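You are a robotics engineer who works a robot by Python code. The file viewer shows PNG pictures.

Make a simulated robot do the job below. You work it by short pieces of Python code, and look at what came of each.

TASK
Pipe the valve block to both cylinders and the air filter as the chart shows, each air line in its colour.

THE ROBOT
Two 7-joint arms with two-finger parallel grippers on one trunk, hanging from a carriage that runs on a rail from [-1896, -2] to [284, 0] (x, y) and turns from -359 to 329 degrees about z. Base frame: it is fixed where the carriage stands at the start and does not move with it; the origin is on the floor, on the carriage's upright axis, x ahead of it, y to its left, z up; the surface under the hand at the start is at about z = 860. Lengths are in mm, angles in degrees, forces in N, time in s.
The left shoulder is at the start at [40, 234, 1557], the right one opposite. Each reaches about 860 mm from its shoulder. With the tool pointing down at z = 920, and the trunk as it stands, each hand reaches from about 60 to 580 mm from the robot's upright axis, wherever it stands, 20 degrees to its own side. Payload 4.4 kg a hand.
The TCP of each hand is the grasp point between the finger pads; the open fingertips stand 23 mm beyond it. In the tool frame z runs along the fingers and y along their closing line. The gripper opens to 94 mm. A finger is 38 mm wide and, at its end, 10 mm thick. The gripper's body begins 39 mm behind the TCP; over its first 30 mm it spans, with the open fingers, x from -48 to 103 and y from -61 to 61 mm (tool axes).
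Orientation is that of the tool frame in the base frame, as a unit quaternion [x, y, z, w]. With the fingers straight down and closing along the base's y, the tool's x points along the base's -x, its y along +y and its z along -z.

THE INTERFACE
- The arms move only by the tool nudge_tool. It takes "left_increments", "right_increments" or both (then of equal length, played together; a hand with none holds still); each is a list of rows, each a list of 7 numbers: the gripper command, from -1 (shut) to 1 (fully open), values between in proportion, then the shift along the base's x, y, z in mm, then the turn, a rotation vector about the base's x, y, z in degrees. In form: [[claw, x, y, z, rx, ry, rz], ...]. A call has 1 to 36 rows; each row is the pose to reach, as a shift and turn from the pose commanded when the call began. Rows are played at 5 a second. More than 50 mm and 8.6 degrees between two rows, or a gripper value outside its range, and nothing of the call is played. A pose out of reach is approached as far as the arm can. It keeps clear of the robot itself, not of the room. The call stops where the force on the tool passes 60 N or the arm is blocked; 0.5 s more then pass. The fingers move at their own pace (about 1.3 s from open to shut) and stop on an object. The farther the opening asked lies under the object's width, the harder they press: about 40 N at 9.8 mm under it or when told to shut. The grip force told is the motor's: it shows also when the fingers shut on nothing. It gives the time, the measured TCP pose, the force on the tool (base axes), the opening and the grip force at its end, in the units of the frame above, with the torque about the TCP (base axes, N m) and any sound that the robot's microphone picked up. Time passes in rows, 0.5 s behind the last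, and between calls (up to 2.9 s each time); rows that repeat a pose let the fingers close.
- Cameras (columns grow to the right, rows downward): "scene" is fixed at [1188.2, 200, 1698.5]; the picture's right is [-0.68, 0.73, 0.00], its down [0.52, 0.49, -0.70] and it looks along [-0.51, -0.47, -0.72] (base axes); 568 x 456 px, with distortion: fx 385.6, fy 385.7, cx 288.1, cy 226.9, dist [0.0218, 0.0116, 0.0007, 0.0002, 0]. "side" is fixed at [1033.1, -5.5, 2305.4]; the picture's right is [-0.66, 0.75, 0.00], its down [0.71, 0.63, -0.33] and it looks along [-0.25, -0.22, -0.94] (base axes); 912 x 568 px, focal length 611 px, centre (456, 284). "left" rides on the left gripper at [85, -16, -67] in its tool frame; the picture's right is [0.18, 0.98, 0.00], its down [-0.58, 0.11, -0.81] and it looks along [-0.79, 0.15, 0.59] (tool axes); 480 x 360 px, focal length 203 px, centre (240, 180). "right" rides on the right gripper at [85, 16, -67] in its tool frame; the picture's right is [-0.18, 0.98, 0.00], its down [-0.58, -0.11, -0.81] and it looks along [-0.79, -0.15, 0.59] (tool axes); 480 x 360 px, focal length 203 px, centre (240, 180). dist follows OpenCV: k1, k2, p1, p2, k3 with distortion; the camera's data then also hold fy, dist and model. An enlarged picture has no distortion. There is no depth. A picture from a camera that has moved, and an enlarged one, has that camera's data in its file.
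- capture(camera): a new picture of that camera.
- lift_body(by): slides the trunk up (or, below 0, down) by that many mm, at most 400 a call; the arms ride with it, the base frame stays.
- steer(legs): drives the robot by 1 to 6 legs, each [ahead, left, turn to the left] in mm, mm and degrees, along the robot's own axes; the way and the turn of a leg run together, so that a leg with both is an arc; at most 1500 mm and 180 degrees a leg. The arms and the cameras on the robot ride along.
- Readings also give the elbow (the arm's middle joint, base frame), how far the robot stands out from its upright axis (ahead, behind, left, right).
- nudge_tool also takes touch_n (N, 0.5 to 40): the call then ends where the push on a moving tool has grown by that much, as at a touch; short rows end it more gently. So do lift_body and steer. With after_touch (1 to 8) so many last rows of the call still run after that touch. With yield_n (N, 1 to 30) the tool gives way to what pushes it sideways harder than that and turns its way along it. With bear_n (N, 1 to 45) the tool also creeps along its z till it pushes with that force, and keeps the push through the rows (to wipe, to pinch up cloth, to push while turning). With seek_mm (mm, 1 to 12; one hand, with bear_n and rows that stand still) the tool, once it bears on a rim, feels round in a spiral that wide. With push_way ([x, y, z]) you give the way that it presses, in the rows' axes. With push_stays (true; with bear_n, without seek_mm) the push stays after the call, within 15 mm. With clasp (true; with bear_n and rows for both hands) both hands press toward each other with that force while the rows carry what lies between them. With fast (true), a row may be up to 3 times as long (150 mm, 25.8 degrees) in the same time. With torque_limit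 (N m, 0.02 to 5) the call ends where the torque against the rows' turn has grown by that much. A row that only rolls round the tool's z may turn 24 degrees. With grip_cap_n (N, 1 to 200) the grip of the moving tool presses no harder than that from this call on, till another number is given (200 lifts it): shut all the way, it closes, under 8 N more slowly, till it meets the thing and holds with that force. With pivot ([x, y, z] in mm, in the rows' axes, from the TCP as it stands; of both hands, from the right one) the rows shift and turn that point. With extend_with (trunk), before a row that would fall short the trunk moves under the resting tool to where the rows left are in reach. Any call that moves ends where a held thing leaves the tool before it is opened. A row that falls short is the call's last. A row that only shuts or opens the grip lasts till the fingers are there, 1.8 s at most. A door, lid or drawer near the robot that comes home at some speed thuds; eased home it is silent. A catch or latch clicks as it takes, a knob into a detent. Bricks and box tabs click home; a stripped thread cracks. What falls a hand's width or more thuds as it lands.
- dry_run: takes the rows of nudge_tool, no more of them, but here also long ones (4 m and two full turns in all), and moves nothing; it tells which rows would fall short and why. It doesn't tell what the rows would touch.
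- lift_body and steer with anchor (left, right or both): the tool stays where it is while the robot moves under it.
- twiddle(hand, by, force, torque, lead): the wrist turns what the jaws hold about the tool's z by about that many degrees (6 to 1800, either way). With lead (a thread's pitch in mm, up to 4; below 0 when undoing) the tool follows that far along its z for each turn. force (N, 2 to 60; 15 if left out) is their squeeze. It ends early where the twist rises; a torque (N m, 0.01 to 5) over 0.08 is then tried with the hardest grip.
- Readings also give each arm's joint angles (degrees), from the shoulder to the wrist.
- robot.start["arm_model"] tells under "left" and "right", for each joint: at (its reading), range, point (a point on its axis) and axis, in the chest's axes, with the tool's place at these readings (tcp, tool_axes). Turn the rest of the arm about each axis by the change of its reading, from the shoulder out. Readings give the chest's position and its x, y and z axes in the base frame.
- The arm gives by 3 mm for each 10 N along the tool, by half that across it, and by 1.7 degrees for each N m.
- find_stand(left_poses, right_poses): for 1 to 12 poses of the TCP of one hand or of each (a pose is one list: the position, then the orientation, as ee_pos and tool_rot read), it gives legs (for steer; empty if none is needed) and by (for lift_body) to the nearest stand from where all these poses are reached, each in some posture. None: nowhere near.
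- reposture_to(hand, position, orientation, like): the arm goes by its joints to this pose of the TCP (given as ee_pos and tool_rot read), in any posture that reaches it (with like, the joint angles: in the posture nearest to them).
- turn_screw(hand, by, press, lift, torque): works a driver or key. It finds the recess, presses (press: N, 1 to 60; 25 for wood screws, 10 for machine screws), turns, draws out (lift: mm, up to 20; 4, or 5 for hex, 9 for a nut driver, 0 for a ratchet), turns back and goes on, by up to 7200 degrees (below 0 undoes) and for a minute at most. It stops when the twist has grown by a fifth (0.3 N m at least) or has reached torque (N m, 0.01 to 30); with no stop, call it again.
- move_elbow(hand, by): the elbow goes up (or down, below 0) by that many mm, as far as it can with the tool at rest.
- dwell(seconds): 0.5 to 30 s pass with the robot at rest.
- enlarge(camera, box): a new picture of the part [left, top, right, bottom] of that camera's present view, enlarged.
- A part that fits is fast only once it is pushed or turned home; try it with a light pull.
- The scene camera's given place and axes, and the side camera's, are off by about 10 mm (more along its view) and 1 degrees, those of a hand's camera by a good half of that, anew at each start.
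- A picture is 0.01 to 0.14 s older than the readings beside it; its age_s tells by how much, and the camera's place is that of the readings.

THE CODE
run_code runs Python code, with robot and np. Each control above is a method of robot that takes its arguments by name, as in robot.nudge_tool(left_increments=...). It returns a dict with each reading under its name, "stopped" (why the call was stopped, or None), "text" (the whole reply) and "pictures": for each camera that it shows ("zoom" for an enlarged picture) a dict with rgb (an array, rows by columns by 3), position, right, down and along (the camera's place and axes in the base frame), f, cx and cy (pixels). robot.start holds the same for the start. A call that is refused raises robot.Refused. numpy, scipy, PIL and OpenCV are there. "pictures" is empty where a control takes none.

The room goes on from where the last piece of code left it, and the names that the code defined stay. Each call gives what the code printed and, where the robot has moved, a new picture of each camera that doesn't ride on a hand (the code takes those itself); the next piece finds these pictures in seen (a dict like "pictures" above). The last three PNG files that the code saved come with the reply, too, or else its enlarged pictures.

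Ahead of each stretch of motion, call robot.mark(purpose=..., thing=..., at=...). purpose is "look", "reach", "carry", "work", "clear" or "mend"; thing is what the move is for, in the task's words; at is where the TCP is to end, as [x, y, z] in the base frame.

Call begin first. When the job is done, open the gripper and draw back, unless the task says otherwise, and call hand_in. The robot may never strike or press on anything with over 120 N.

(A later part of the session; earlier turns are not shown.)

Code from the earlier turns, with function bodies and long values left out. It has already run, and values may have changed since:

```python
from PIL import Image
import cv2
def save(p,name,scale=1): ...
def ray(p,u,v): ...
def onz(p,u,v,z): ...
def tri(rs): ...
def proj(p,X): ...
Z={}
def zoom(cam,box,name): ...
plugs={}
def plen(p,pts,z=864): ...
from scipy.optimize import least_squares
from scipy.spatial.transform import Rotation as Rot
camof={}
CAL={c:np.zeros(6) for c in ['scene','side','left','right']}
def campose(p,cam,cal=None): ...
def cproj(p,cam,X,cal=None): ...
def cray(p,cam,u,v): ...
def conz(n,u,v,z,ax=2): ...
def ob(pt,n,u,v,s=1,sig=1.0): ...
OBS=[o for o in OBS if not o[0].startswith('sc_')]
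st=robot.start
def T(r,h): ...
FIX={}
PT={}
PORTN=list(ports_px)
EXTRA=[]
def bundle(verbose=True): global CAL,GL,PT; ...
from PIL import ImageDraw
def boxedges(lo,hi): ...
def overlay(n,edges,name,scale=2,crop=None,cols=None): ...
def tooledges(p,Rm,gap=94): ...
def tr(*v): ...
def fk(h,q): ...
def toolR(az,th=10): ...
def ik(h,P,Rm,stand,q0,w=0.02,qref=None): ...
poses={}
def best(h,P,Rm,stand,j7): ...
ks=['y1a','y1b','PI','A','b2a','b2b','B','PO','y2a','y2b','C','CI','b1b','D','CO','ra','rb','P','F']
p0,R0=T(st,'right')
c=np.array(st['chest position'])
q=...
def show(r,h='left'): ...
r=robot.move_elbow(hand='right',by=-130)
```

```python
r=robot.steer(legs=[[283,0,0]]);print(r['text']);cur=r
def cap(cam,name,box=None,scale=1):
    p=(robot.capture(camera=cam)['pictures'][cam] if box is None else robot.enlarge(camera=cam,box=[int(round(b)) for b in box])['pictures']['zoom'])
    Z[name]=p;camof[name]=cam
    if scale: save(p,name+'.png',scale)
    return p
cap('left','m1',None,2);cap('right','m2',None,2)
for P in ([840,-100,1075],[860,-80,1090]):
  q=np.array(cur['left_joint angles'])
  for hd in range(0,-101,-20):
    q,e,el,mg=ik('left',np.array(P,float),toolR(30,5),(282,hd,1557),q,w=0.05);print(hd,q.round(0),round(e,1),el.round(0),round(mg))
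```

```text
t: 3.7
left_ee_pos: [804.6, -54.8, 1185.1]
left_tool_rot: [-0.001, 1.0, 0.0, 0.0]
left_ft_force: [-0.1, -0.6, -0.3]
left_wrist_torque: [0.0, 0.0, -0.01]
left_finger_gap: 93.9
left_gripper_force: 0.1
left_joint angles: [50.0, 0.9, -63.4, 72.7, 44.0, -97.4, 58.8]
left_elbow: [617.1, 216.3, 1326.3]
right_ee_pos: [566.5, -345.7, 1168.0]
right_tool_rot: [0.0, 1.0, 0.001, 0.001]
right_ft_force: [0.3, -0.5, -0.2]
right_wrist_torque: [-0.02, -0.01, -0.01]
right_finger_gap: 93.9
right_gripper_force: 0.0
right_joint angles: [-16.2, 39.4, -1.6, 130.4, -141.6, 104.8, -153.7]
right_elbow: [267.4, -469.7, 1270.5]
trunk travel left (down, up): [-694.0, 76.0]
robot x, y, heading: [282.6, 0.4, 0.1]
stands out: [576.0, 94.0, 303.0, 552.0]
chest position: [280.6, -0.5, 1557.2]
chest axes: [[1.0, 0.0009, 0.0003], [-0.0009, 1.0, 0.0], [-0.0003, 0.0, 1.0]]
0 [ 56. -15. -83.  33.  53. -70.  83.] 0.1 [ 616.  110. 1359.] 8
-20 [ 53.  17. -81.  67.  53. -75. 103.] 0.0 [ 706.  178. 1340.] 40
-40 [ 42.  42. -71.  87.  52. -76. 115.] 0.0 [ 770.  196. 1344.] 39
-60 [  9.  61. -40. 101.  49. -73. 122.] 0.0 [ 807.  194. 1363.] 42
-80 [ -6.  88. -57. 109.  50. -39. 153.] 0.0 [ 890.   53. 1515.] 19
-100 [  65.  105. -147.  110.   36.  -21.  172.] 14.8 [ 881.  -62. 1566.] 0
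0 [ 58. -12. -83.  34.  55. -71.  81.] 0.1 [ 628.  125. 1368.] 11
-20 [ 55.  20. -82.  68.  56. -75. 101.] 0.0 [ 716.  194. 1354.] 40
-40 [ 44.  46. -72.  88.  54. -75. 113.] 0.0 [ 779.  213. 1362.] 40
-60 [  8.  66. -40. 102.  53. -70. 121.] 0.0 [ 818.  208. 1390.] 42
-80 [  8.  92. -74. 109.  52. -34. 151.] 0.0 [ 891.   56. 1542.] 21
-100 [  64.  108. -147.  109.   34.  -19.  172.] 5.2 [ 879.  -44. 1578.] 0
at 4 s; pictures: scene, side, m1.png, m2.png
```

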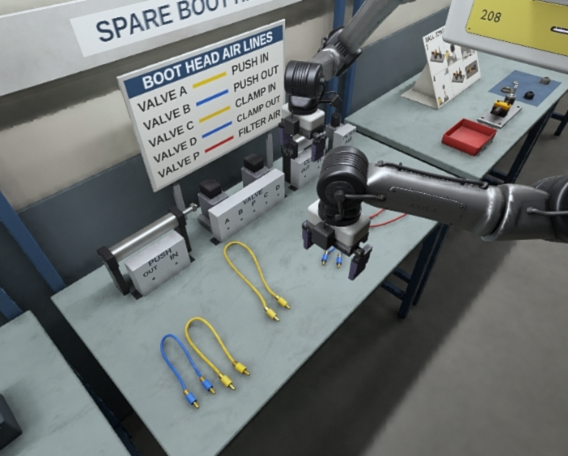

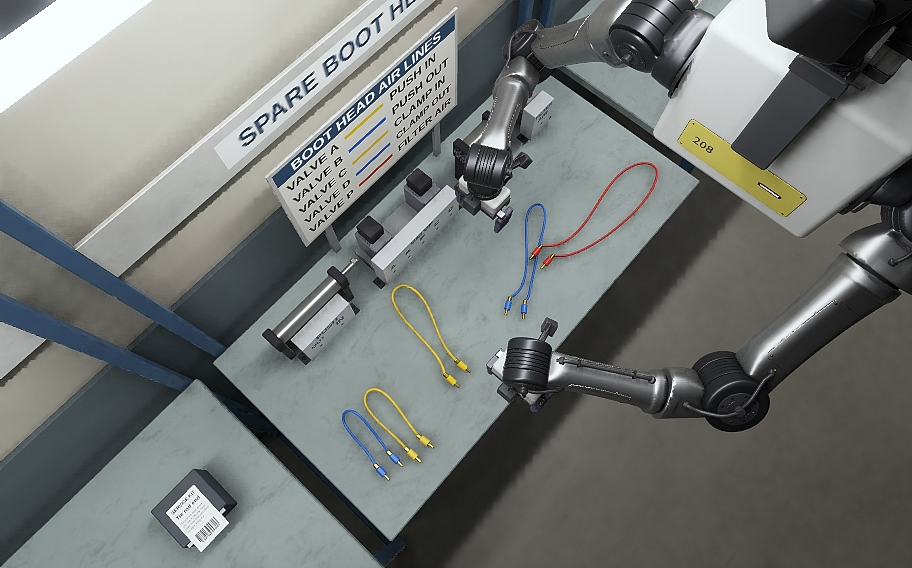

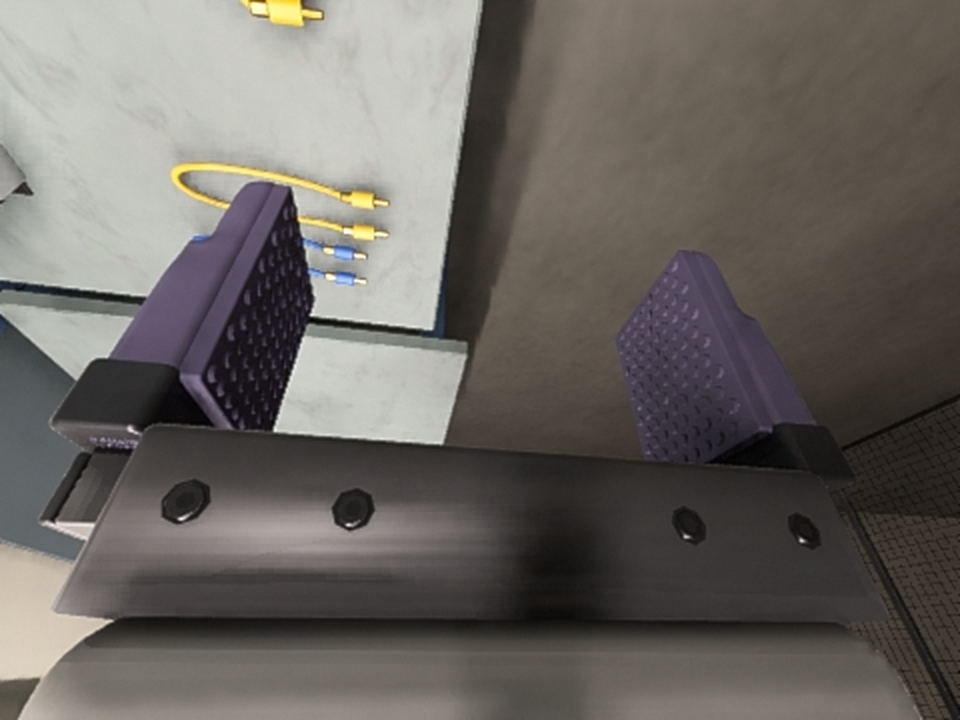

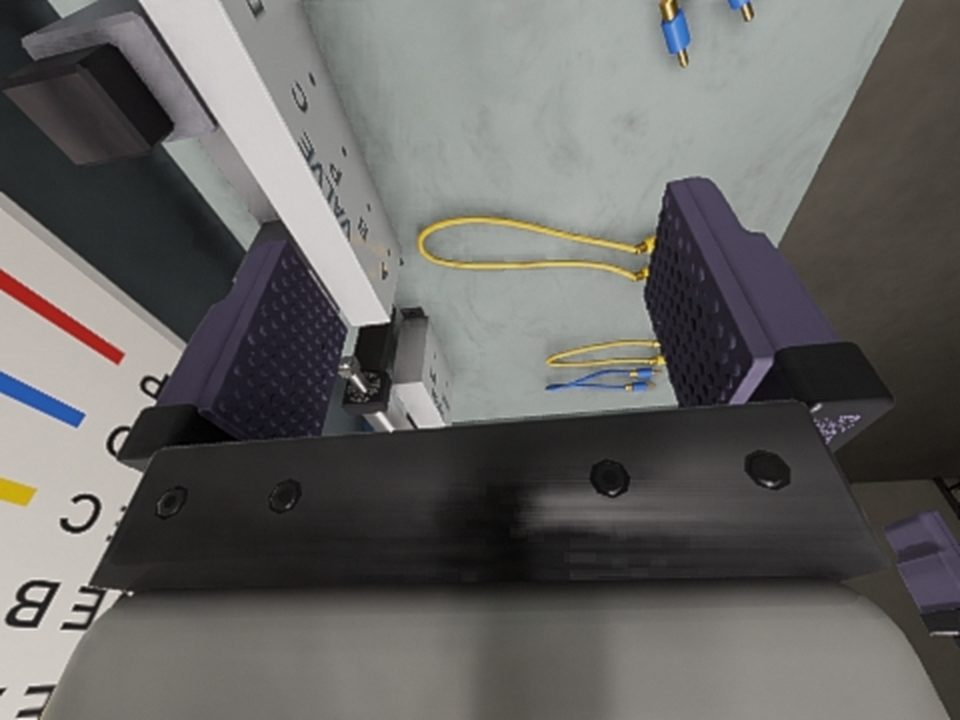

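```python
cap('left','m3',[110,70,230,160],2);cap('right','m4',[130,20,270,140],2);cap('scene','m5',[285,170,395,290],2)
stB=cur
```

```text
at 4 s; pictures: m3.png, m4.png, m5.png
```

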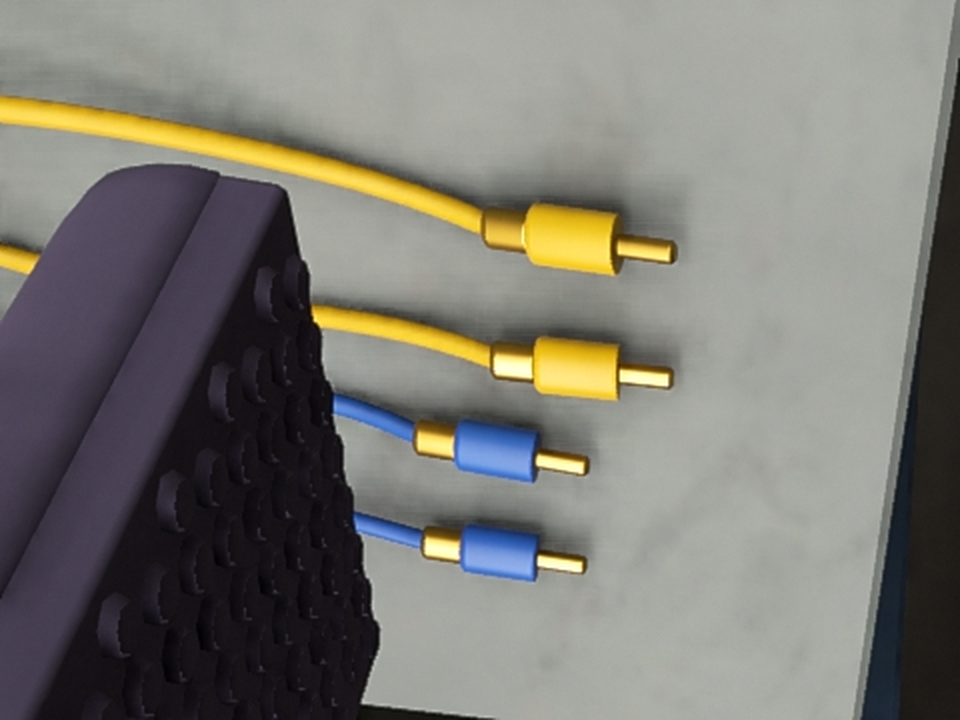

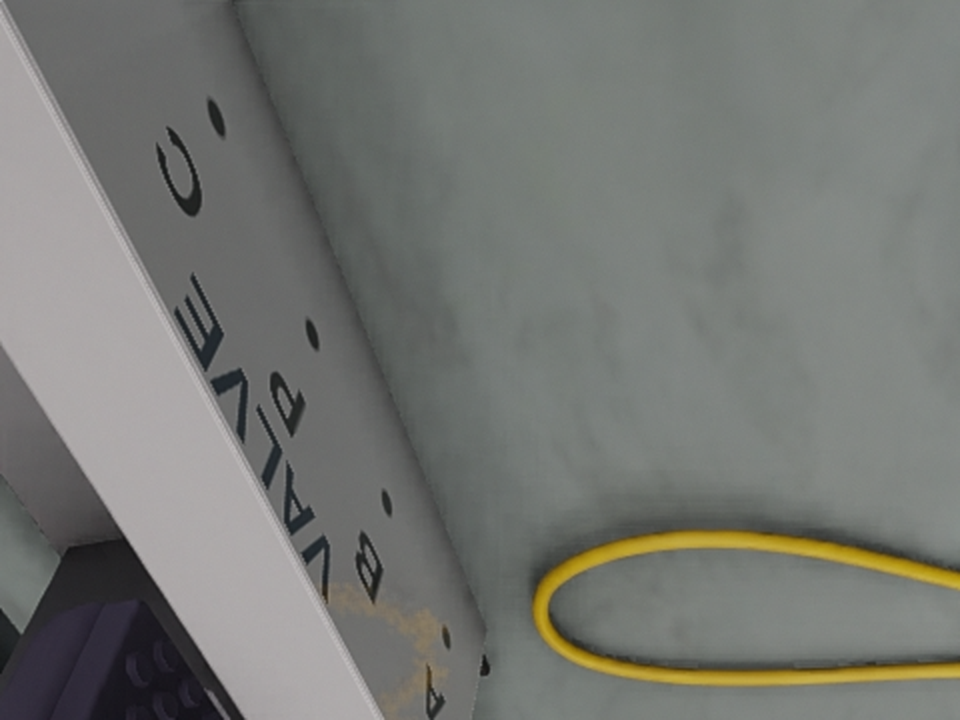

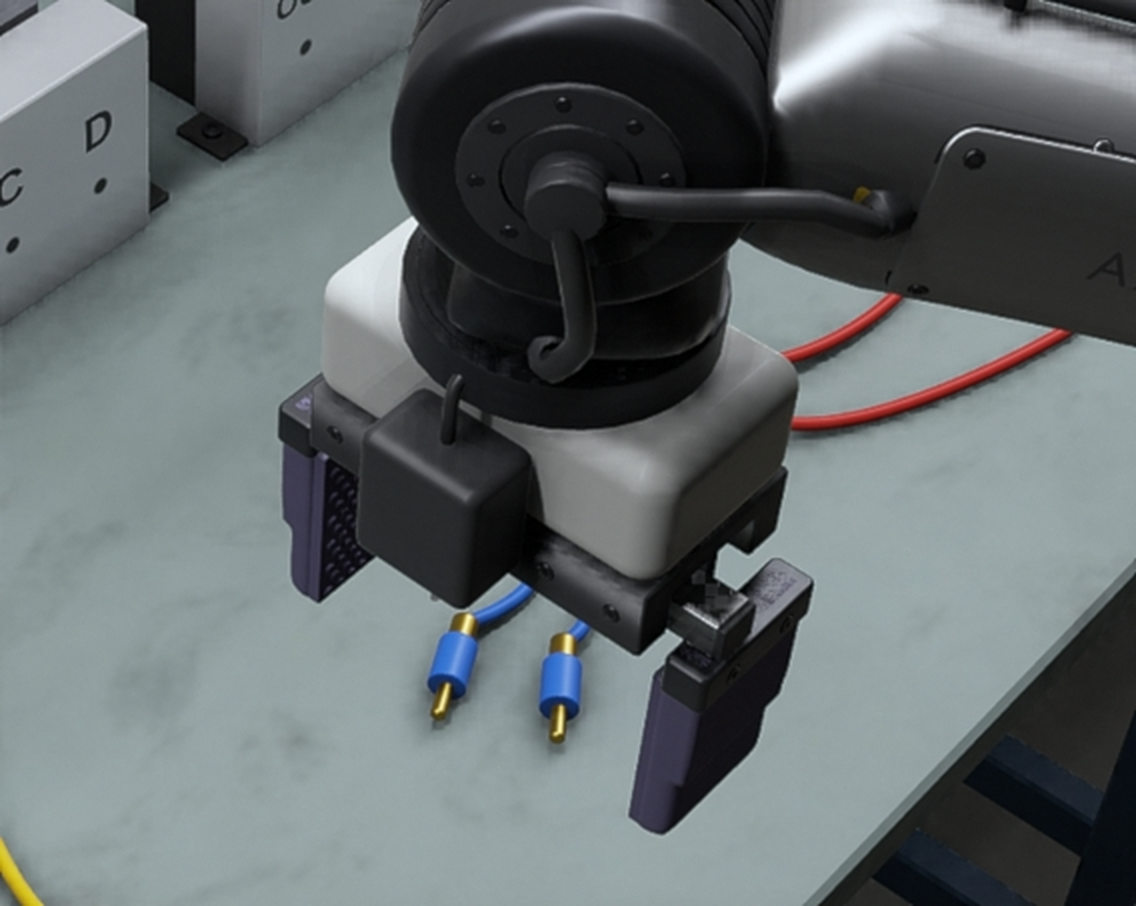

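```python
for k,u,v in [('ty1b',675,252),('ty1a',672,378),('tb1b',588,466),('tb1a',586,565)]: ob(k,'m3',u,v,2,1.2)
for k,u,v in [('C',216.5,118),('P',312.5,334),('B',387,503),('A',446.5,637)]: ob(k,'m4',u,v,2,1)
p,Rm=T(stB,'left')
for sy in (1,-1): FIX[('leftB',-1,sy)]=p+Rm@np.array([-18.5,47*sy,22.5])
ob(('leftB',-1,-1),'m5',320,602,2,3);ob(('leftB',-1,1),'m5',629,817,2,3)
bundle()
r=robot.steer(legs=[[0,0,-62]],anchor='left');show(r);print(r['robot x, y, heading'])
r=robot.lift_body(by=-130);show(r);print(r['chest position'],r['right_ee_pos']);cur=r
```

```text
res ty2b l2 [-0.   2.8]
cost 38.12259755815106 299 table,portz,facey,r [ 858.8  899.9 -471.4    7.8]
scene [-5.05, -0.59, -10.73, 0.55, -0.3, -0.36]
side [-2.69, -5.4, -12.31, -0.17, 0.03, -0.25]
left [-2.46, 0.19, 10.73, -0.64, 0.22, 0.16]
right [0.03, 3.59, 8.36, -0.08, 0.48, -0.47]
A [ 739.9 -471.4  899.9]
B [ 687.9 -471.3  899.9]
C [ 583.7 -471.3  899.9]
CI [ 329.8 -471.5  899.9]
CO [ 400.1 -471.4  899.9]
D [ 531.7 -471.4  899.9]
F [ 164.8 -471.4  899.9]
P [ 635.9 -471.4  899.9]
PI [ 921.5 -471.4  899.9]
PO [ 991.9 -471.4  899.9]
clamp bl [ 428.5 -472.4  859. ]
clamp tl [ 429.8 -472.7  966.9]
clamp tr [ 301.1 -472.7  967.2]
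f bl [ 202.7 -471.8  859. ]
push bl [1031.4 -472.3  858.9]
push br [ 882.8 -472.4  858.4]
push tl [1030.6 -471.6  967.8]
push tr [ 882.1 -472.1  966.7]
tb1a [1105.3 -143.1  866.7]
tb1b [1064.  -141.   867.4]
tb2a [ 633.1 -198.3  866.7]
tb2b [ 611.4 -159.4  867.1]
tra [ 479.3 -246.9  870.1]
trb [ 478.8 -210.   865.9]
ty1a [1029.2 -116.7  866.5]
ty1b [ 986.6 -115.9  869. ]
ty2a [ 843.  -165.   865.1]
ty2b [ 798.1 -168.9  864.5]
valve bl [ 769.1 -472.3  859.1]
valve tl [ 769.2 -471.7  966.3]
valve tr [ 501.5 -472.3  967.2]
t 12.7 stopped None pos [805.2, -48.5, 1185.0] F [-0.1, -0.4, 0.0] Tq [-0.01, 0.02, 0.01] gap 93.9 gf 0.0 q [-11.2, 82.7, -24.2, 123.8, 62.2, -66.0, 102.5] el [838.2, 243.4, 1493.3]
[283.7, 3.7, -61.2]
t 14.8 stopped None pos [806.2, -49.6, 1055.0] F [-0.6, 0.4, -0.7] Tq [-0.03, 0.0, 0.0] gap 93.9 gf 0.0 q [-11.3, 82.8, -24.0, 123.9, 62.3, -66.1, 102.6] el [835.2, 242.3, 1362.7]
[281.5, -0.4, 1426.6] [114.5, -417.5, 1039.0]
at 15 s; pictures: scene, side
```

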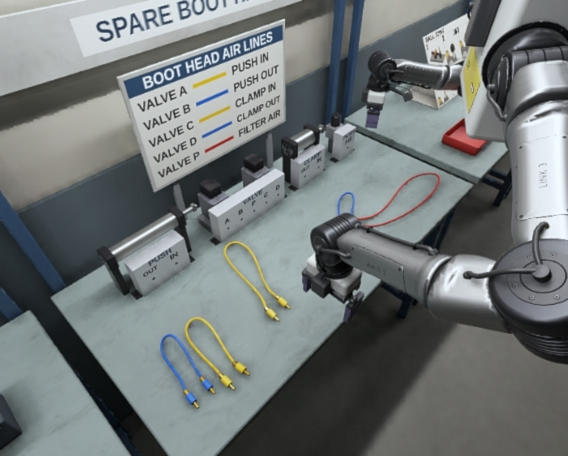

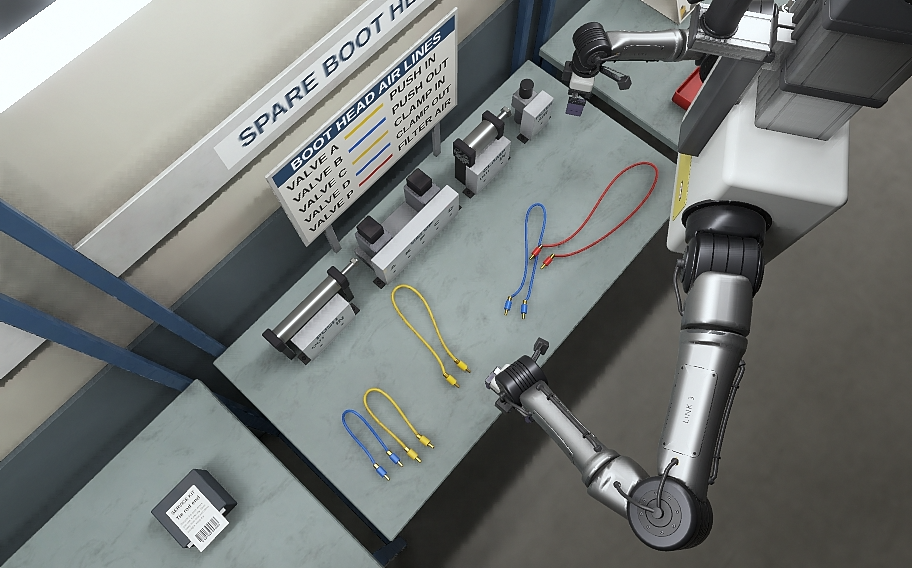

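```python
from scipy.spatial.transform import Slerp
from scipy.interpolate import PchipInterpolator
from scipy.ndimage import gaussian_filter1d
TH=10.0
def g_of(gap): return float(np.clip(gap/94*2-1,-1,1))
GRIP=[1.0]
def state(r=None):
    r=r or cur; return T(r,'left')
def azth(Rm):
    y=Rm[:,1]; n=np.array([y[1],-y[0],0]);n/=np.linalg.norm(n)
    return np.degrees(np.arctan2(n[1],n[0])), np.degrees(np.arctan2(Rm[:,2]@n,-Rm[2,2]))
def plan(wps,vmax=42,wmax=8.0,smooth=0.07,nmin=2,grip=None,ramp=2.0):
    """wps: list of (pos,az,th). az is continuous (unwrapped near the present az). grip: list of (fraction,value)"""
    p0,R0=state();a0,t0=azth(R0)
    a0=a0+360*np.round((wps[0][1]-a0)/360) if abs(wps[0][1]-a0)>200 else a0
    K=np.array([[*p0,a0,t0]]+[[*w[0],w[1],w[2]] for w in wps],float)
    def cost(D): return np.maximum(np.linalg.norm(D[:,:3],axis=1)/vmax,np.hypot(D[:,3],D[:,4])/wmax)+1e-9
    s=np.concatenate([[0],np.cumsum(cost(np.diff(K,axis=0)))]);N=600
    u=np.linspace(0,s[-1],N);D=np.stack([np.interp(u,s,K[:,i]) for i in range(5)],1)
    if len(wps)>1 and smooth:
        pad=N//2;E=np.vstack([2*D[0]-D[pad:0:-1],D,2*D[-1]-D[-2:-pad-2:-1]]);D=gaussian_filter1d(E,smooth*N,axis=0)[pad:pad+N]
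    s=np.concatenate([[0],np.cumsum(cost(np.diff(D,axis=0)))]);L=s[-1]
    n=max(nmin,int(np.ceil(L+ramp)))
    w=np.array([min(1,(i+0.7)/(ramp+0.7),(n-1-i+0.5)/(ramp+0.7)) for i in range(n)]);
    while L/w.sum()*w.max()>1.03:
        n+=1;w=np.array([min(1,(i+0.7)/(ramp+0.7),(n-1-i+0.5)/(ramp+0.7)) for i in range(n)])
    c=np.cumsum(w)/w.sum();Q=np.stack([np.interp(c*L,s,D[:,i]) for i in range(5)],1);Q[-1]=K[-1]
    err=Rot.from_matrix(R0@toolR(a0,t0).T).as_rotvec();rows=[]
    for i,(q,f) in enumerate(zip(Q,c)):
        Rm=Rot.from_rotvec(err*(1-f)).as_matrix()@toolR(q[3],q[4])
        g=GRIP[0]
        for fr,val in (grip or []):
            if (i+1)/n>=fr: g=val
        rows.append([g,*(q[:3]-p0),*np.degrees(Rot.from_matrix(Rm@R0.T).as_rotvec())])
    return [[round(float(x),3) for x in r_] for r_ in rows]
def go(rows,**kw):
    global cur
    r=robot.nudge_tool(left_increments=rows,**kw);cur=r;GRIP[0]=rows[-1][0];show(r)
    print('   az,th',np.round(azth(state()[1]),2).tolist(),'roll',round(float(np.degrees(np.arcsin(state()[1][2,1]))),2),'rows',len(rows),'chest z',r['chest position'][2])
    ex=[l for l in r['text'].split('\n') if not l.startswith(('t:','left_','right_','trunk','robot x','stands','chest'))]
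    if ex: print('   ',ex)
    return r
def dry(rows): print(len(rows),robot.dry_run(left_increments=rows)['text'])
print(azth(state()[1]),azth(toolR(77,10)))
rows=plan([((1030,-165,985),89,TH)],grip=[(0,g_of(26))]);dry(rows)
```

```text
(np.float64(0.5729524476255735), np.float64(0.11458865612310183)) (np.float64(77.0), np.float64(9.999999999999998))
14 every row is in reach
at 15 s; pictures: scene, side
```

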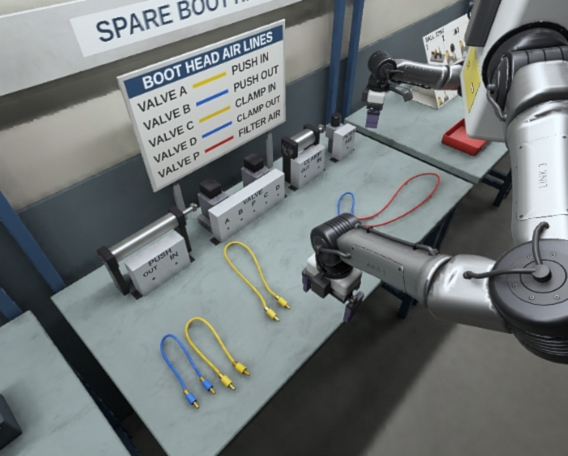

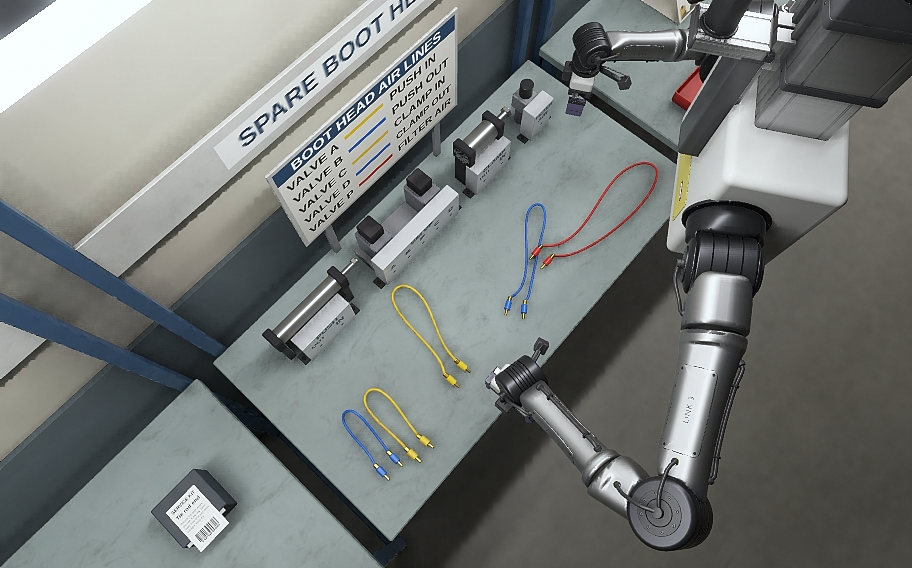

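```python
cap('left','n0',None,0);cap('left','n1',[60,10,260,160],2);stC=cur
robot.mark(purpose='reach',thing='short yellow air line, first plug',at=[1030,-158,886])
go(rows)
r=robot.steer(legs=[[0,0,-36]],anchor='left');show(r);cur=r;print(r['robot x, y, heading'],r['right_ee_pos'],azth(state()[1]))
cap('left','n2',None,2);cap('left','n3',[190,70,350,190],2);stD=cur
```

```text
t 18.0 stopped None pos [1028.2, -163.9, 983.2] F [-0.6, -0.9, -0.4] Tq [-0.02, 0.0, 0.0] gap 26.3 gf 0.1 q [33.9, 44.1, -25.4, 53.2, 44.4, -89.2, 141.1] el [808.6, 42.1, 1212.1]
   az,th [89.3, 9.9] roll 0.39 rows 14 chest z 1426.6
    ["left joints allow a turn about the tool's z of: [320.0, -70.0]"]
t 23.6 stopped None pos [1028.2, -164.9, 983.8] F [1.2, -0.4, 0.4] Tq [0.0, 0.0, -0.02] gap 26.3 gf 0.0 q [-57.1, 58.3, 34.5, 71.2, 75.2, -68.3, 148.8] el [850.4, 25.4, 1310.7]
[281.1, 1.3, -97.3] [-99.8, -239.0, 1036.2] (np.float64(88.59981462112431), np.float64(9.89992121095645))
at 24 s; pictures: scene, side, n1.png, n2.png, n3.png
```

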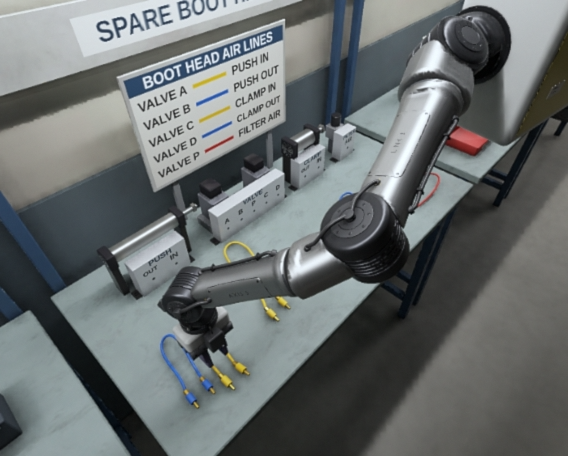

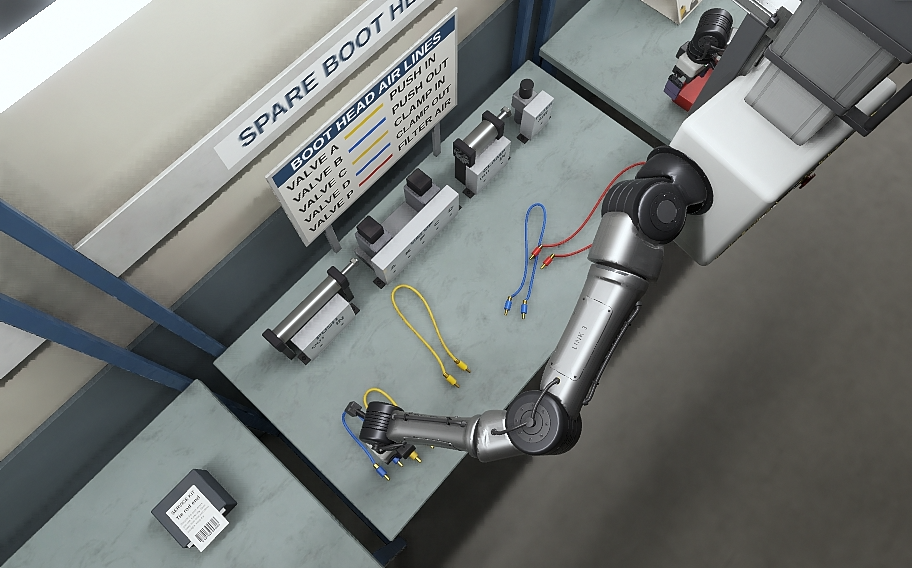

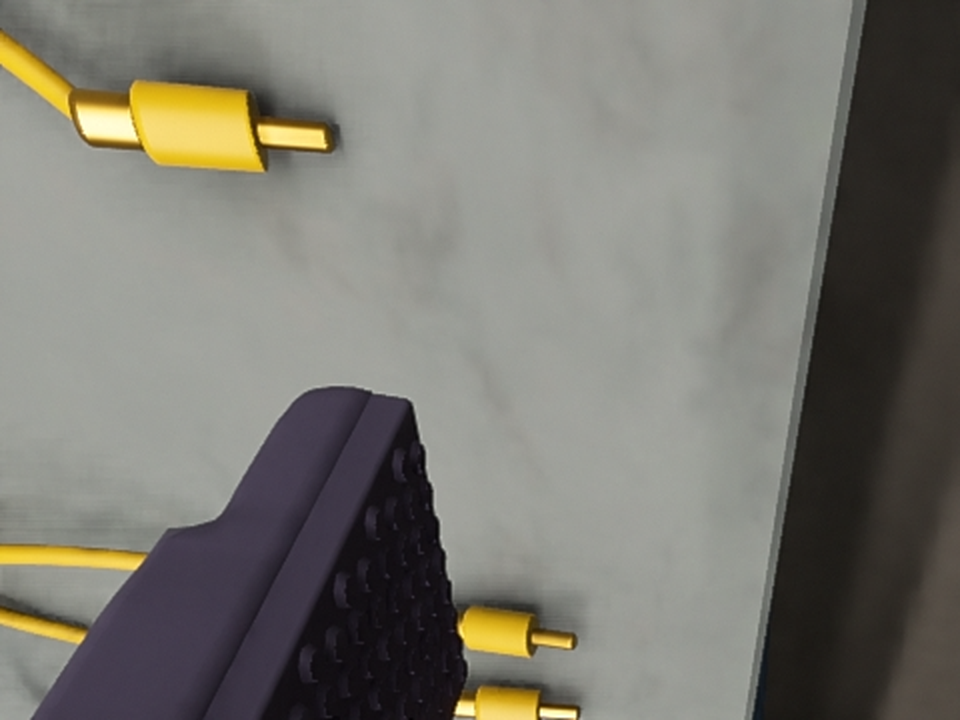

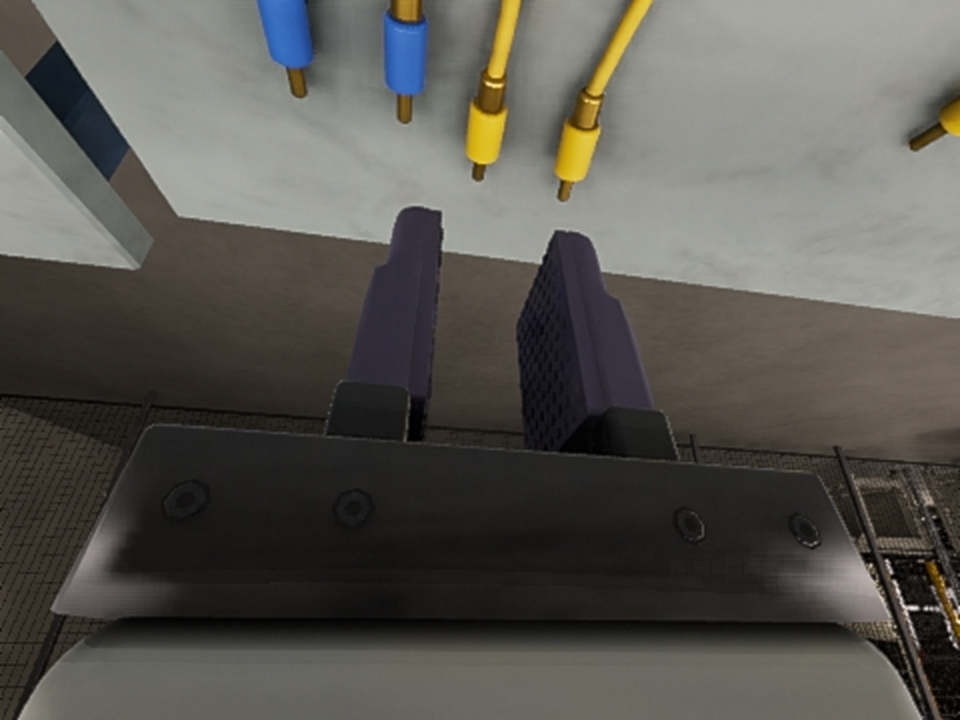

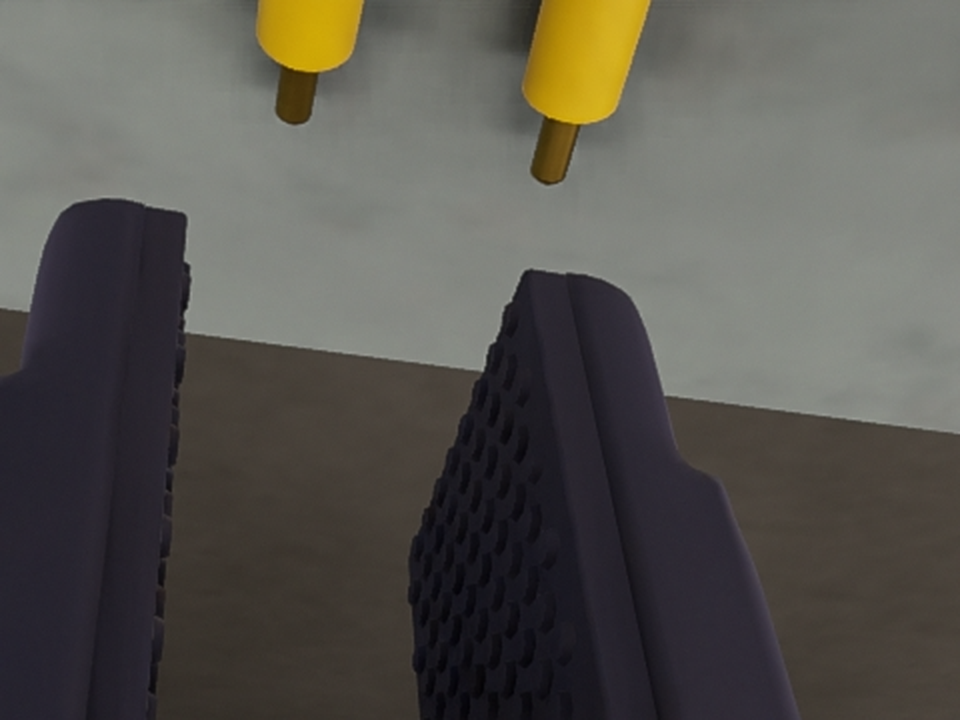

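```python
cap('left','n4',[180,0,320,105],2)
def tr2(n,u,v,z,s=2): return conz(n,u/s,v/s,z)
def colmask(rgb,col):
    hsv=cv2.cvtColor(rgb,cv2.COLOR_RGB2HSV).astype(int);H,Sa,V=hsv[...,0],hsv[...,1],hsv[...,2]
    if col=='y': return (H>=20)&(H<=34)&(Sa>95)&(V>140)
    if col=='b': return (H>=98)&(H<=122)&(Sa>85)&(V>70)
    if col=='r': return ((H<=8)|(H>=170))&(Sa>95)&(V>70)
def cylpts(c,d,L,R,n=36):
    d=d/np.linalg.norm(d);a=np.cross(d,[0.01,0.02,1]);a/=np.linalg.norm(a);b=np.cross(d,a);t=np.linspace(0,2*np.pi,n,endpoint=False)
    ring=R*(np.outer(np.cos(t),a)+np.outer(np.sin(t),b));return np.vstack([c+ring+d*L/2,c+ring-d*L/2])
def hull(n,X):
    uv=cproj(Z[n],camof[n],X).astype(np.float32);return cv2.convexHull(uv)[:,0]
PL=dict(Ls=22.,Rs=7.5,Ln=15.,Rn=2.8,Lf=11.,Rf=5.5)
def dirv(az,el=0): return np.array([np.cos(np.radians(az))*np.cos(np.radians(el)),np.sin(np.radians(az))*np.cos(np.radians(el)),np.sin(np.radians(el))])
def plugdraw(n,c,d,im,scale,col=(255,0,255)):
    dr=ImageDraw.Draw(im)
    for cc,L,R in [(c,PL['Ls'],PL['Rs']),(c+d*(PL['Ls']+PL['Ln'])/2,PL['Ln'],PL['Rn']),(c-d*(PL['Ls']+PL['Lf'])/2,PL['Lf'],PL['Rf'])]:
        H=hull(n,cylpts(cc,d,L,R))*scale;dr.line([tuple(x) for x in H]+[tuple(H[0])],fill=col,width=1)
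def pic(n,scale=2):
    im=Image.fromarray(Z[n]['rgb']);return im.resize((im.width*scale,im.height*scale),Image.LANCZOS)
ims=[]
for n in ['n4','n1','m3']:
    im=pic(n)
    for k,az in [('y1a',89.3),('y1b',93.8),('b1b',87),('y2a',89)]:
        d=dirv(az);c=PT['t'+k]-26*d
        if np.all(np.abs(cproj(Z[n],'left',c)-[240,180])<[260,200]): plugdraw(n,c,d,im,2)
    im.save(n+'.png')
```

```text
at 24 s; pictures: n4.png, n1.png, m3.png
```

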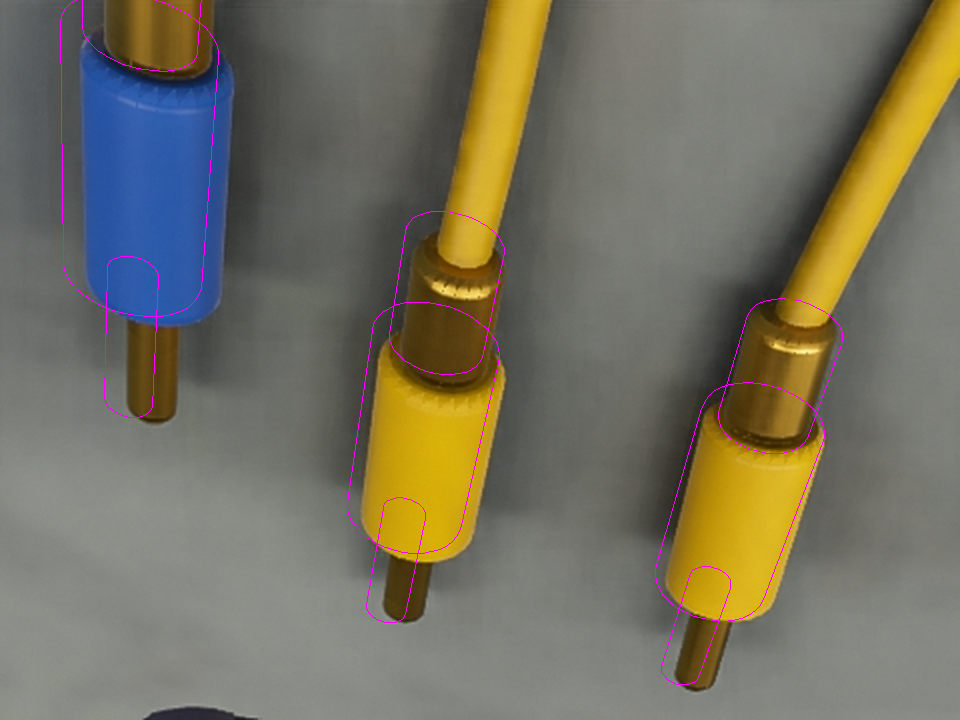

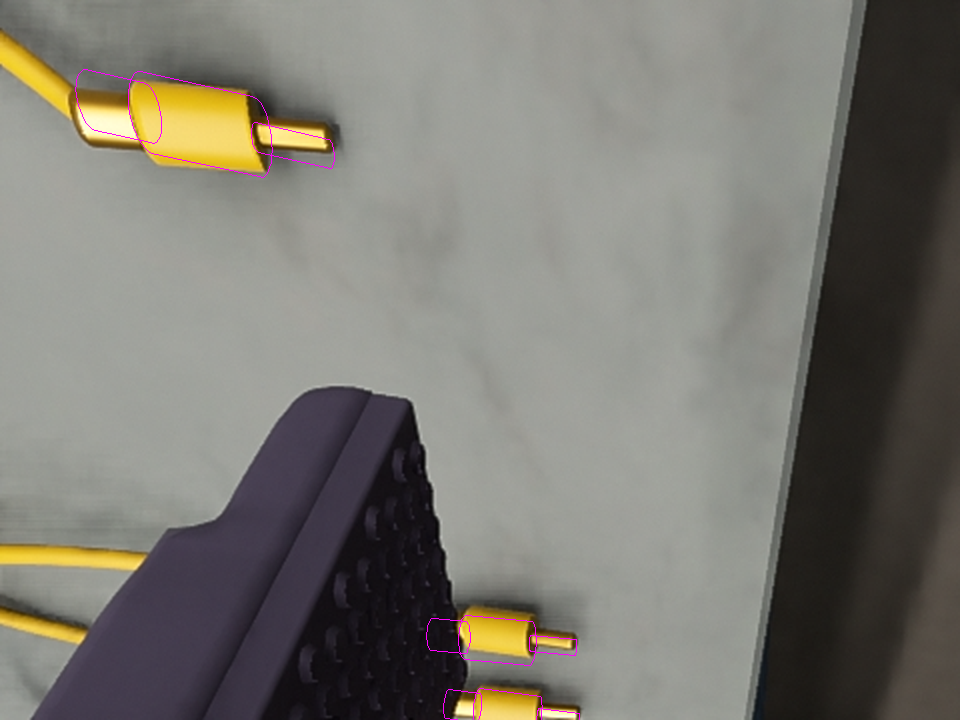

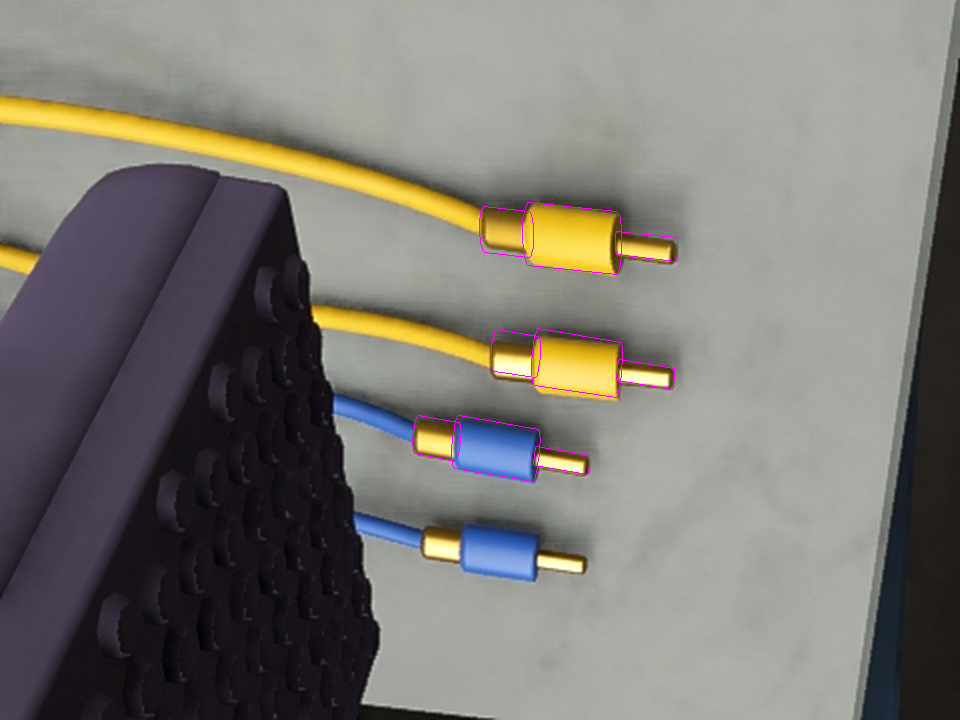

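```python
from scipy.ndimage import distance_transform_edt,map_coordinates,binary_fill_holes,binary_closing,gaussian_filter
SDF={}
def sdf(n):
    if n not in SDF:
        rgb=cv2.resize(Z[n]['rgb'],None,fx=2,fy=2,interpolation=cv2.INTER_CUBIC)
        f=gaussian_filter(rgb.astype(float),(1,1,0));mx=f.max(2);mn=f.min(2);Sa=(mx-mn)/(mx+12)
        purple=(f[...,2]>f[...,1])&(f[...,0]>f[...,1]*0.98)&(f[...,2]>f[...,0]*0.9)
        m=(Sa>0.36)&~purple
        m=binary_closing(m,iterations=2)
        from scipy.ndimage import label
        lb,k=label(~m);sz=np.bincount(lb.ravel());m|=(sz[lb]<1500)&(lb>0)
        SDF[n]=gaussian_filter(distance_transform_edt(~m)-distance_transform_edt(m),0.8)/2
    return SDF[n]
DIM=np.array([15.,22.,11.,2.7,7.0,5.0]) # Ln Ls Lf Rn Rs Rf
def parts(dim):
    Ln,Ls,Lf,Rn,Rs,Rf=dim;c=0.7
    return [[(0,Rn-c),(-c,Rn),(-Ln,Rn)],[(-Ln,Rs-c),(-Ln-c,Rs),(-Ln-Ls+c,Rs),(-Ln-Ls,Rs-c)],[(-Ln-Ls,Rf),(-Ln-Ls-Lf+c,Rf),(-Ln-Ls-Lf,Rf-c)]]
def basis(d):
    a=np.cross([0,0,1.],d);a/=np.linalg.norm(a);return a,np.cross(d,a)
def surf(pl,dim,S):
    d=dirv(pl[3],pl[4]);a,b=basis(d);P=parts(dim)
    tab=np.array([x for p_ in P for x in p_]);i0=S[:,0].astype(int);f=S[:,1:2];sr=tab[i0]*(1-f)+tab[np.minimum(i0+1,len(tab)-1)]*f
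    return pl[:3]+np.outer(sr[:,0],d)+sr[:,1:2]*(np.outer(np.cos(S[:,2]),a)+np.outer(np.sin(S[:,2]),b))
def silh(n,pl,dim,use=(0,1,2)):
    t=np.linspace(0,2*np.pi,48,endpoint=False);idx=[[0,1,2],[3,4,5,6],[7,8,9]];H=[];out=[]
    for I in idx:
        S=np.array([(i,0,x) for i in I for x in t]);uv=cproj(Z[n],camof[n],surf(pl,dim,S)).astype(np.float32);h=cv2.convexHull(uv,returnPoints=False)[:,0];H.append((S[h],uv[h]))
    for j,(S,uv) in enumerate(H):
        if j not in use: continue
        L=[]
        for i in range(len(S)):
            A,B=S[i],S[(i+1)%len(S)]
            if i%3==0: L.append(A)
            if abs(A[0]-B[0])==1 and min(A[0],B[0]) in (1,4,7):
                lo=A if A[0]<B[0] else B
                L+=[(lo[0],f,lo[2]) for f in np.linspace(0.05,0.95,7)]
        L=np.array(L);q=cproj(Z[n],camof[n],surf(pl,dim,L));k=np.ones(len(L),bool)
        sc=Z[n]['f']/np.linalg.norm(pl[:3]-Z[n]['position'])
        for jj,(_,uv2) in enumerate(H):
            if jj!=j: k&=np.array([cv2.pointPolygonTest(uv2,(float(x),float(y)),True)<-1.2*sc for x,y in q])
        if j==2: k&=L[:,0]<8
        hh,ww=Z[n]['rgb'].shape[:2];k&=(q[:,0]>3)&(q[:,0]<ww-4)&(q[:,1]>3)&(q[:,1]<hh-4)
        out.append(L[k])
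    return np.vstack(out)
def sres(n,uv): return map_coordinates(sdf(n),[uv[:,1]*2-0.5,uv[:,0]*2-0.5],order=1,mode='nearest')
def lowest(pl,dim):
    e=np.radians(pl[4]);return min(pl[2]+s*np.sin(e)-r*np.cos(e) for p_ in parts(dim) for s,r in p_)
def drawpl(n,pls,scale=2,crop=None):
    im=pic(n,scale);dr=ImageDraw.Draw(im)
    for pl in pls:
        try: S=silh(n,pl,DIM)
        except Exception: continue
        if len(S)==0: continue
        for x,y in cproj(Z[n],camof[n],surf(pl,DIM,S))*scale: dr.ellipse([x-1.3,y-1.3,x+1.3,y+1.3],fill=(255,0,255))
    return im.crop([c*scale for c in crop]) if crop else im
PLG={}
for k,(Tt,B) in plugs.items():
    d=Tt-B;PLG[k]=np.array([*PT['t'+k],np.degrees(np.arctan2(d[1],d[0])),0.])
VIEWS=[('y1a','n4'),('y1b','n4'),('b1b','n4'),('y2a','n1'),('y1a','m3'),('y1b','m3'),('b1a','m3'),('b1b','m3'),('b2a','l1'),('b2b','l1'),('ra','r2'),('rb','r2')]+[(k,n) for k in ['y1a','y1b','b1a','b1b'] for n in ('sh1','h1')]+[(k,n) for k in ['y2a','y2b'] for n in ('sh2','h2')]+[(k,n) for k in ['b2a','b2b','ra','rb'] for n in ('sh3','h3')]+[('b2a','m5'),('b2b','m5')]
OBS=[o for o in OBS if not (isinstance(o[0],str) and o[0][0]=='t')]
p,Rm=T(stD,'left')
for sx in (1,-1):
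    for sy in (1,-1): FIX[('leftD',sx,sy)]=p+Rm@np.array([18.5*sx,13.6*sy,22.5])
ob(('leftD',1,-1),'n3',187,213,2,4);ob(('leftD',1,1),'n3',525,270,2,4);ob(('leftD',-1,1),'n3',408,570,2,6)
TABLE_PRIOR=[860,3]
POSE={}   # small per-stand reading errors
def bundle2(iters=3,verbose=True):
    global DIM,GL
    names=sorted({o[0] for o in OBS if o[0] not in FIX});pn=sorted({k for k,n in VIEWS})
    for k in names:
        if k not in PT: PT[k]=tri([cray(Z[o[1]],camof[o[1]],o[2],o[3]) for o in OBS if o[0]==k])[0]
    for it in range(iters):
        SS=[silh(n,PLG[k],DIM) for k,n in VIEWS]
        x0=np.concatenate([CAL[c] for c in CAL]+[GL[:3],DIM]+[PT[k] for k in names]+[PLG[k] for k in pn]);o1=33+3*len(names)
        def unpack(x): return {c:x[6*i:6*i+6] for i,c in enumerate(CAL)},x[24:27],x[27:33],{k:x[33+3*i:36+3*i] for i,k in enumerate(names)},{k:x[o1+5*i:o1+5*i+5] for i,k in enumerate(pn)}
        def res(x,show=False):
            cal,g,dim,P,Q=unpack(x);out=[];cp={}
            def pr(n,X):
                if n not in cp: cp[n]=campose(Z[n],camof[n],cal)
                o,Rc=cp[n];q=(X-o)@Rc;p=Z[n];return np.stack([q[...,0]/q[...,2]*p['f']+p['cx'],q[...,1]/q[...,2]*p['f']+p['cy']],-1)
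            for k,n,u,v,s in OBS:
                e=pr(n,FIX[k] if k in FIX else P[k])-[u+.25,v+.25];out.append(e/s)
                if show and np.linalg.norm(e/s)>1.8: print('  res',k,n,e)
            for (k,n),S in zip(VIEWS,SS):
                e=sres(n,pr(n,surf(Q[k],dim,S)));sc=Z[n]['f']/np.linalg.norm(Q[k][:3]-Z[n]['position']);out.append(e/max(2.5,sc*1.5))
                if show and np.sqrt(np.mean(e**2))/sc>0.45: print('  sil',k,n,round(np.sqrt(np.mean(e**2))/sc,2),'mm')
            for c in cal:
                sp,sr=(10,1) if c in('scene','side') else (5,0.6);out+=[cal[c][:3]/[sp,sp,sp*1.6],cal[c][3:]/sr]
            o=[(g[0]-TABLE_PRIOR[0])/TABLE_PRIOR[1]]+list((dim-[15,22,11,2.7,7,5])/0.7)
            for k in names:
                if k in PORTN: o+=[(P[k][2]-g[1])/0.3,(P[k][1]-g[2])/0.3]
                elif k[-3:] in(' bl',' br'): o+=[(P[k][2]-g[0])/1.5,(P[k][1]-g[2])/1.5]
                elif k[-3:] in(' tl',' tr'): o+=[(P[k][1]-g[2])/1.5]
            for k in pn:
                if k!='ra': o.append((lowest(Q[k],dim)-g[0])/0.3)
                o.append(Q[k][4]/10)
            for f in EXTRA: o+=list(f(P,g))
            return np.concatenate(out+[np.array(o)])
        s=least_squares(res,x0,loss='soft_l1',f_scale=1.0,max_nfev=14,x_scale='jac',diff_step=None)
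        cal,g,dim,P,Q=unpack(s.x);CAL.update({c:v.copy() for c,v in cal.items()});PT.update(P);PLG.update(Q);GL=g;DIM=dim
    if verbose:
        res(s.x,True);print('cost',s.cost,len(s.fun),'table,portz,facey',g,'dim',np.round(DIM,2).tolist())
        for c in CAL: print(c,np.round(CAL[c],2).tolist())
        print({k:round(float(P[k][0]),1) for k in PORTN})
        for k in pn: print(k,Q[k])
import time;t0=time.time();bundle2();print(time.time()-t0)
drawpl('n4',[PLG[k] for k in ['y1a','y1b','b1b']]).save('a.png');drawpl('sh1',[PLG[k] for k in ['y1a','y1b','b1b','b1a']],3,(130,200,460,440)).save('b.png');drawpl('m3',[PLG[k] for k in ['y1a','y1b','b1b','b1a']],4,(180,80,380,310)).save('c.png')
```

```text
res ('right', 1, -1) r1 [8.7 1.2]
  res ('leftD', 1, -1) n3 [ 2.7 11.7]
  res ('leftD', 1, 1) n3 [-1.4  8.8]
  sil b1a m3 1.02 mm
  sil b1b m3 0.57 mm
  sil ra r2 1.33 mm
  sil rb r2 0.63 mm
  sil ra sh3 0.68 mm
  sil ra h3 1.02 mm
cost 79.48230581144608 2034 table,portz,facey [ 858.5  898.4 -470.7] dim [14.54, 21.65, 10.49, 2.73, 7.57, 4.94]
scene [-7.12, -1.24, -6.41, 0.53, -0.1, -0.48]
side [-5.42, -5.77, -8.96, -0.16, 0.21, -0.31]
left [-2.25, 1.84, 10.92, -0.15, 0.3, 0.22]
right [-0.29, 4.24, 7.79, 0.28, 0.53, -0.24]
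{'PO': 989.1, 'PI': 918.9, 'A': 737.6, 'B': 685.7, 'P': 633.7, 'C': 581.6, 'D': 529.5, 'CO': 398.0, 'CI': 327.7, 'F': 162.5}
b1a [1102.3 -142.9  865.6   87.7   -1.3]
b1b [1060.9 -140.4  867.3   88.8    1.8]
b2a [ 630.7 -198.1  865.6   26.7   -1.4]
b2b [ 609.1 -159.3  866.    34.9   -0.4]
ra [ 477.5 -246.5  869.8    2.2   -3.3]
rb [ 476.  -210.1  864.1   -1.1   -7.1]
y1a [1026.3 -116.3  865.5   91.3   -3. ]
y1b [ 983.8 -115.6  870.2   95.5    6.1]
y2a [ 840.2 -164.9  861.8   91.4  -13.9]
y2b [ 795.5 -169.   861.4   94.9  -16.5]
62.86814069747925
at 24 s; pictures: a.png, b.png, c.png
```

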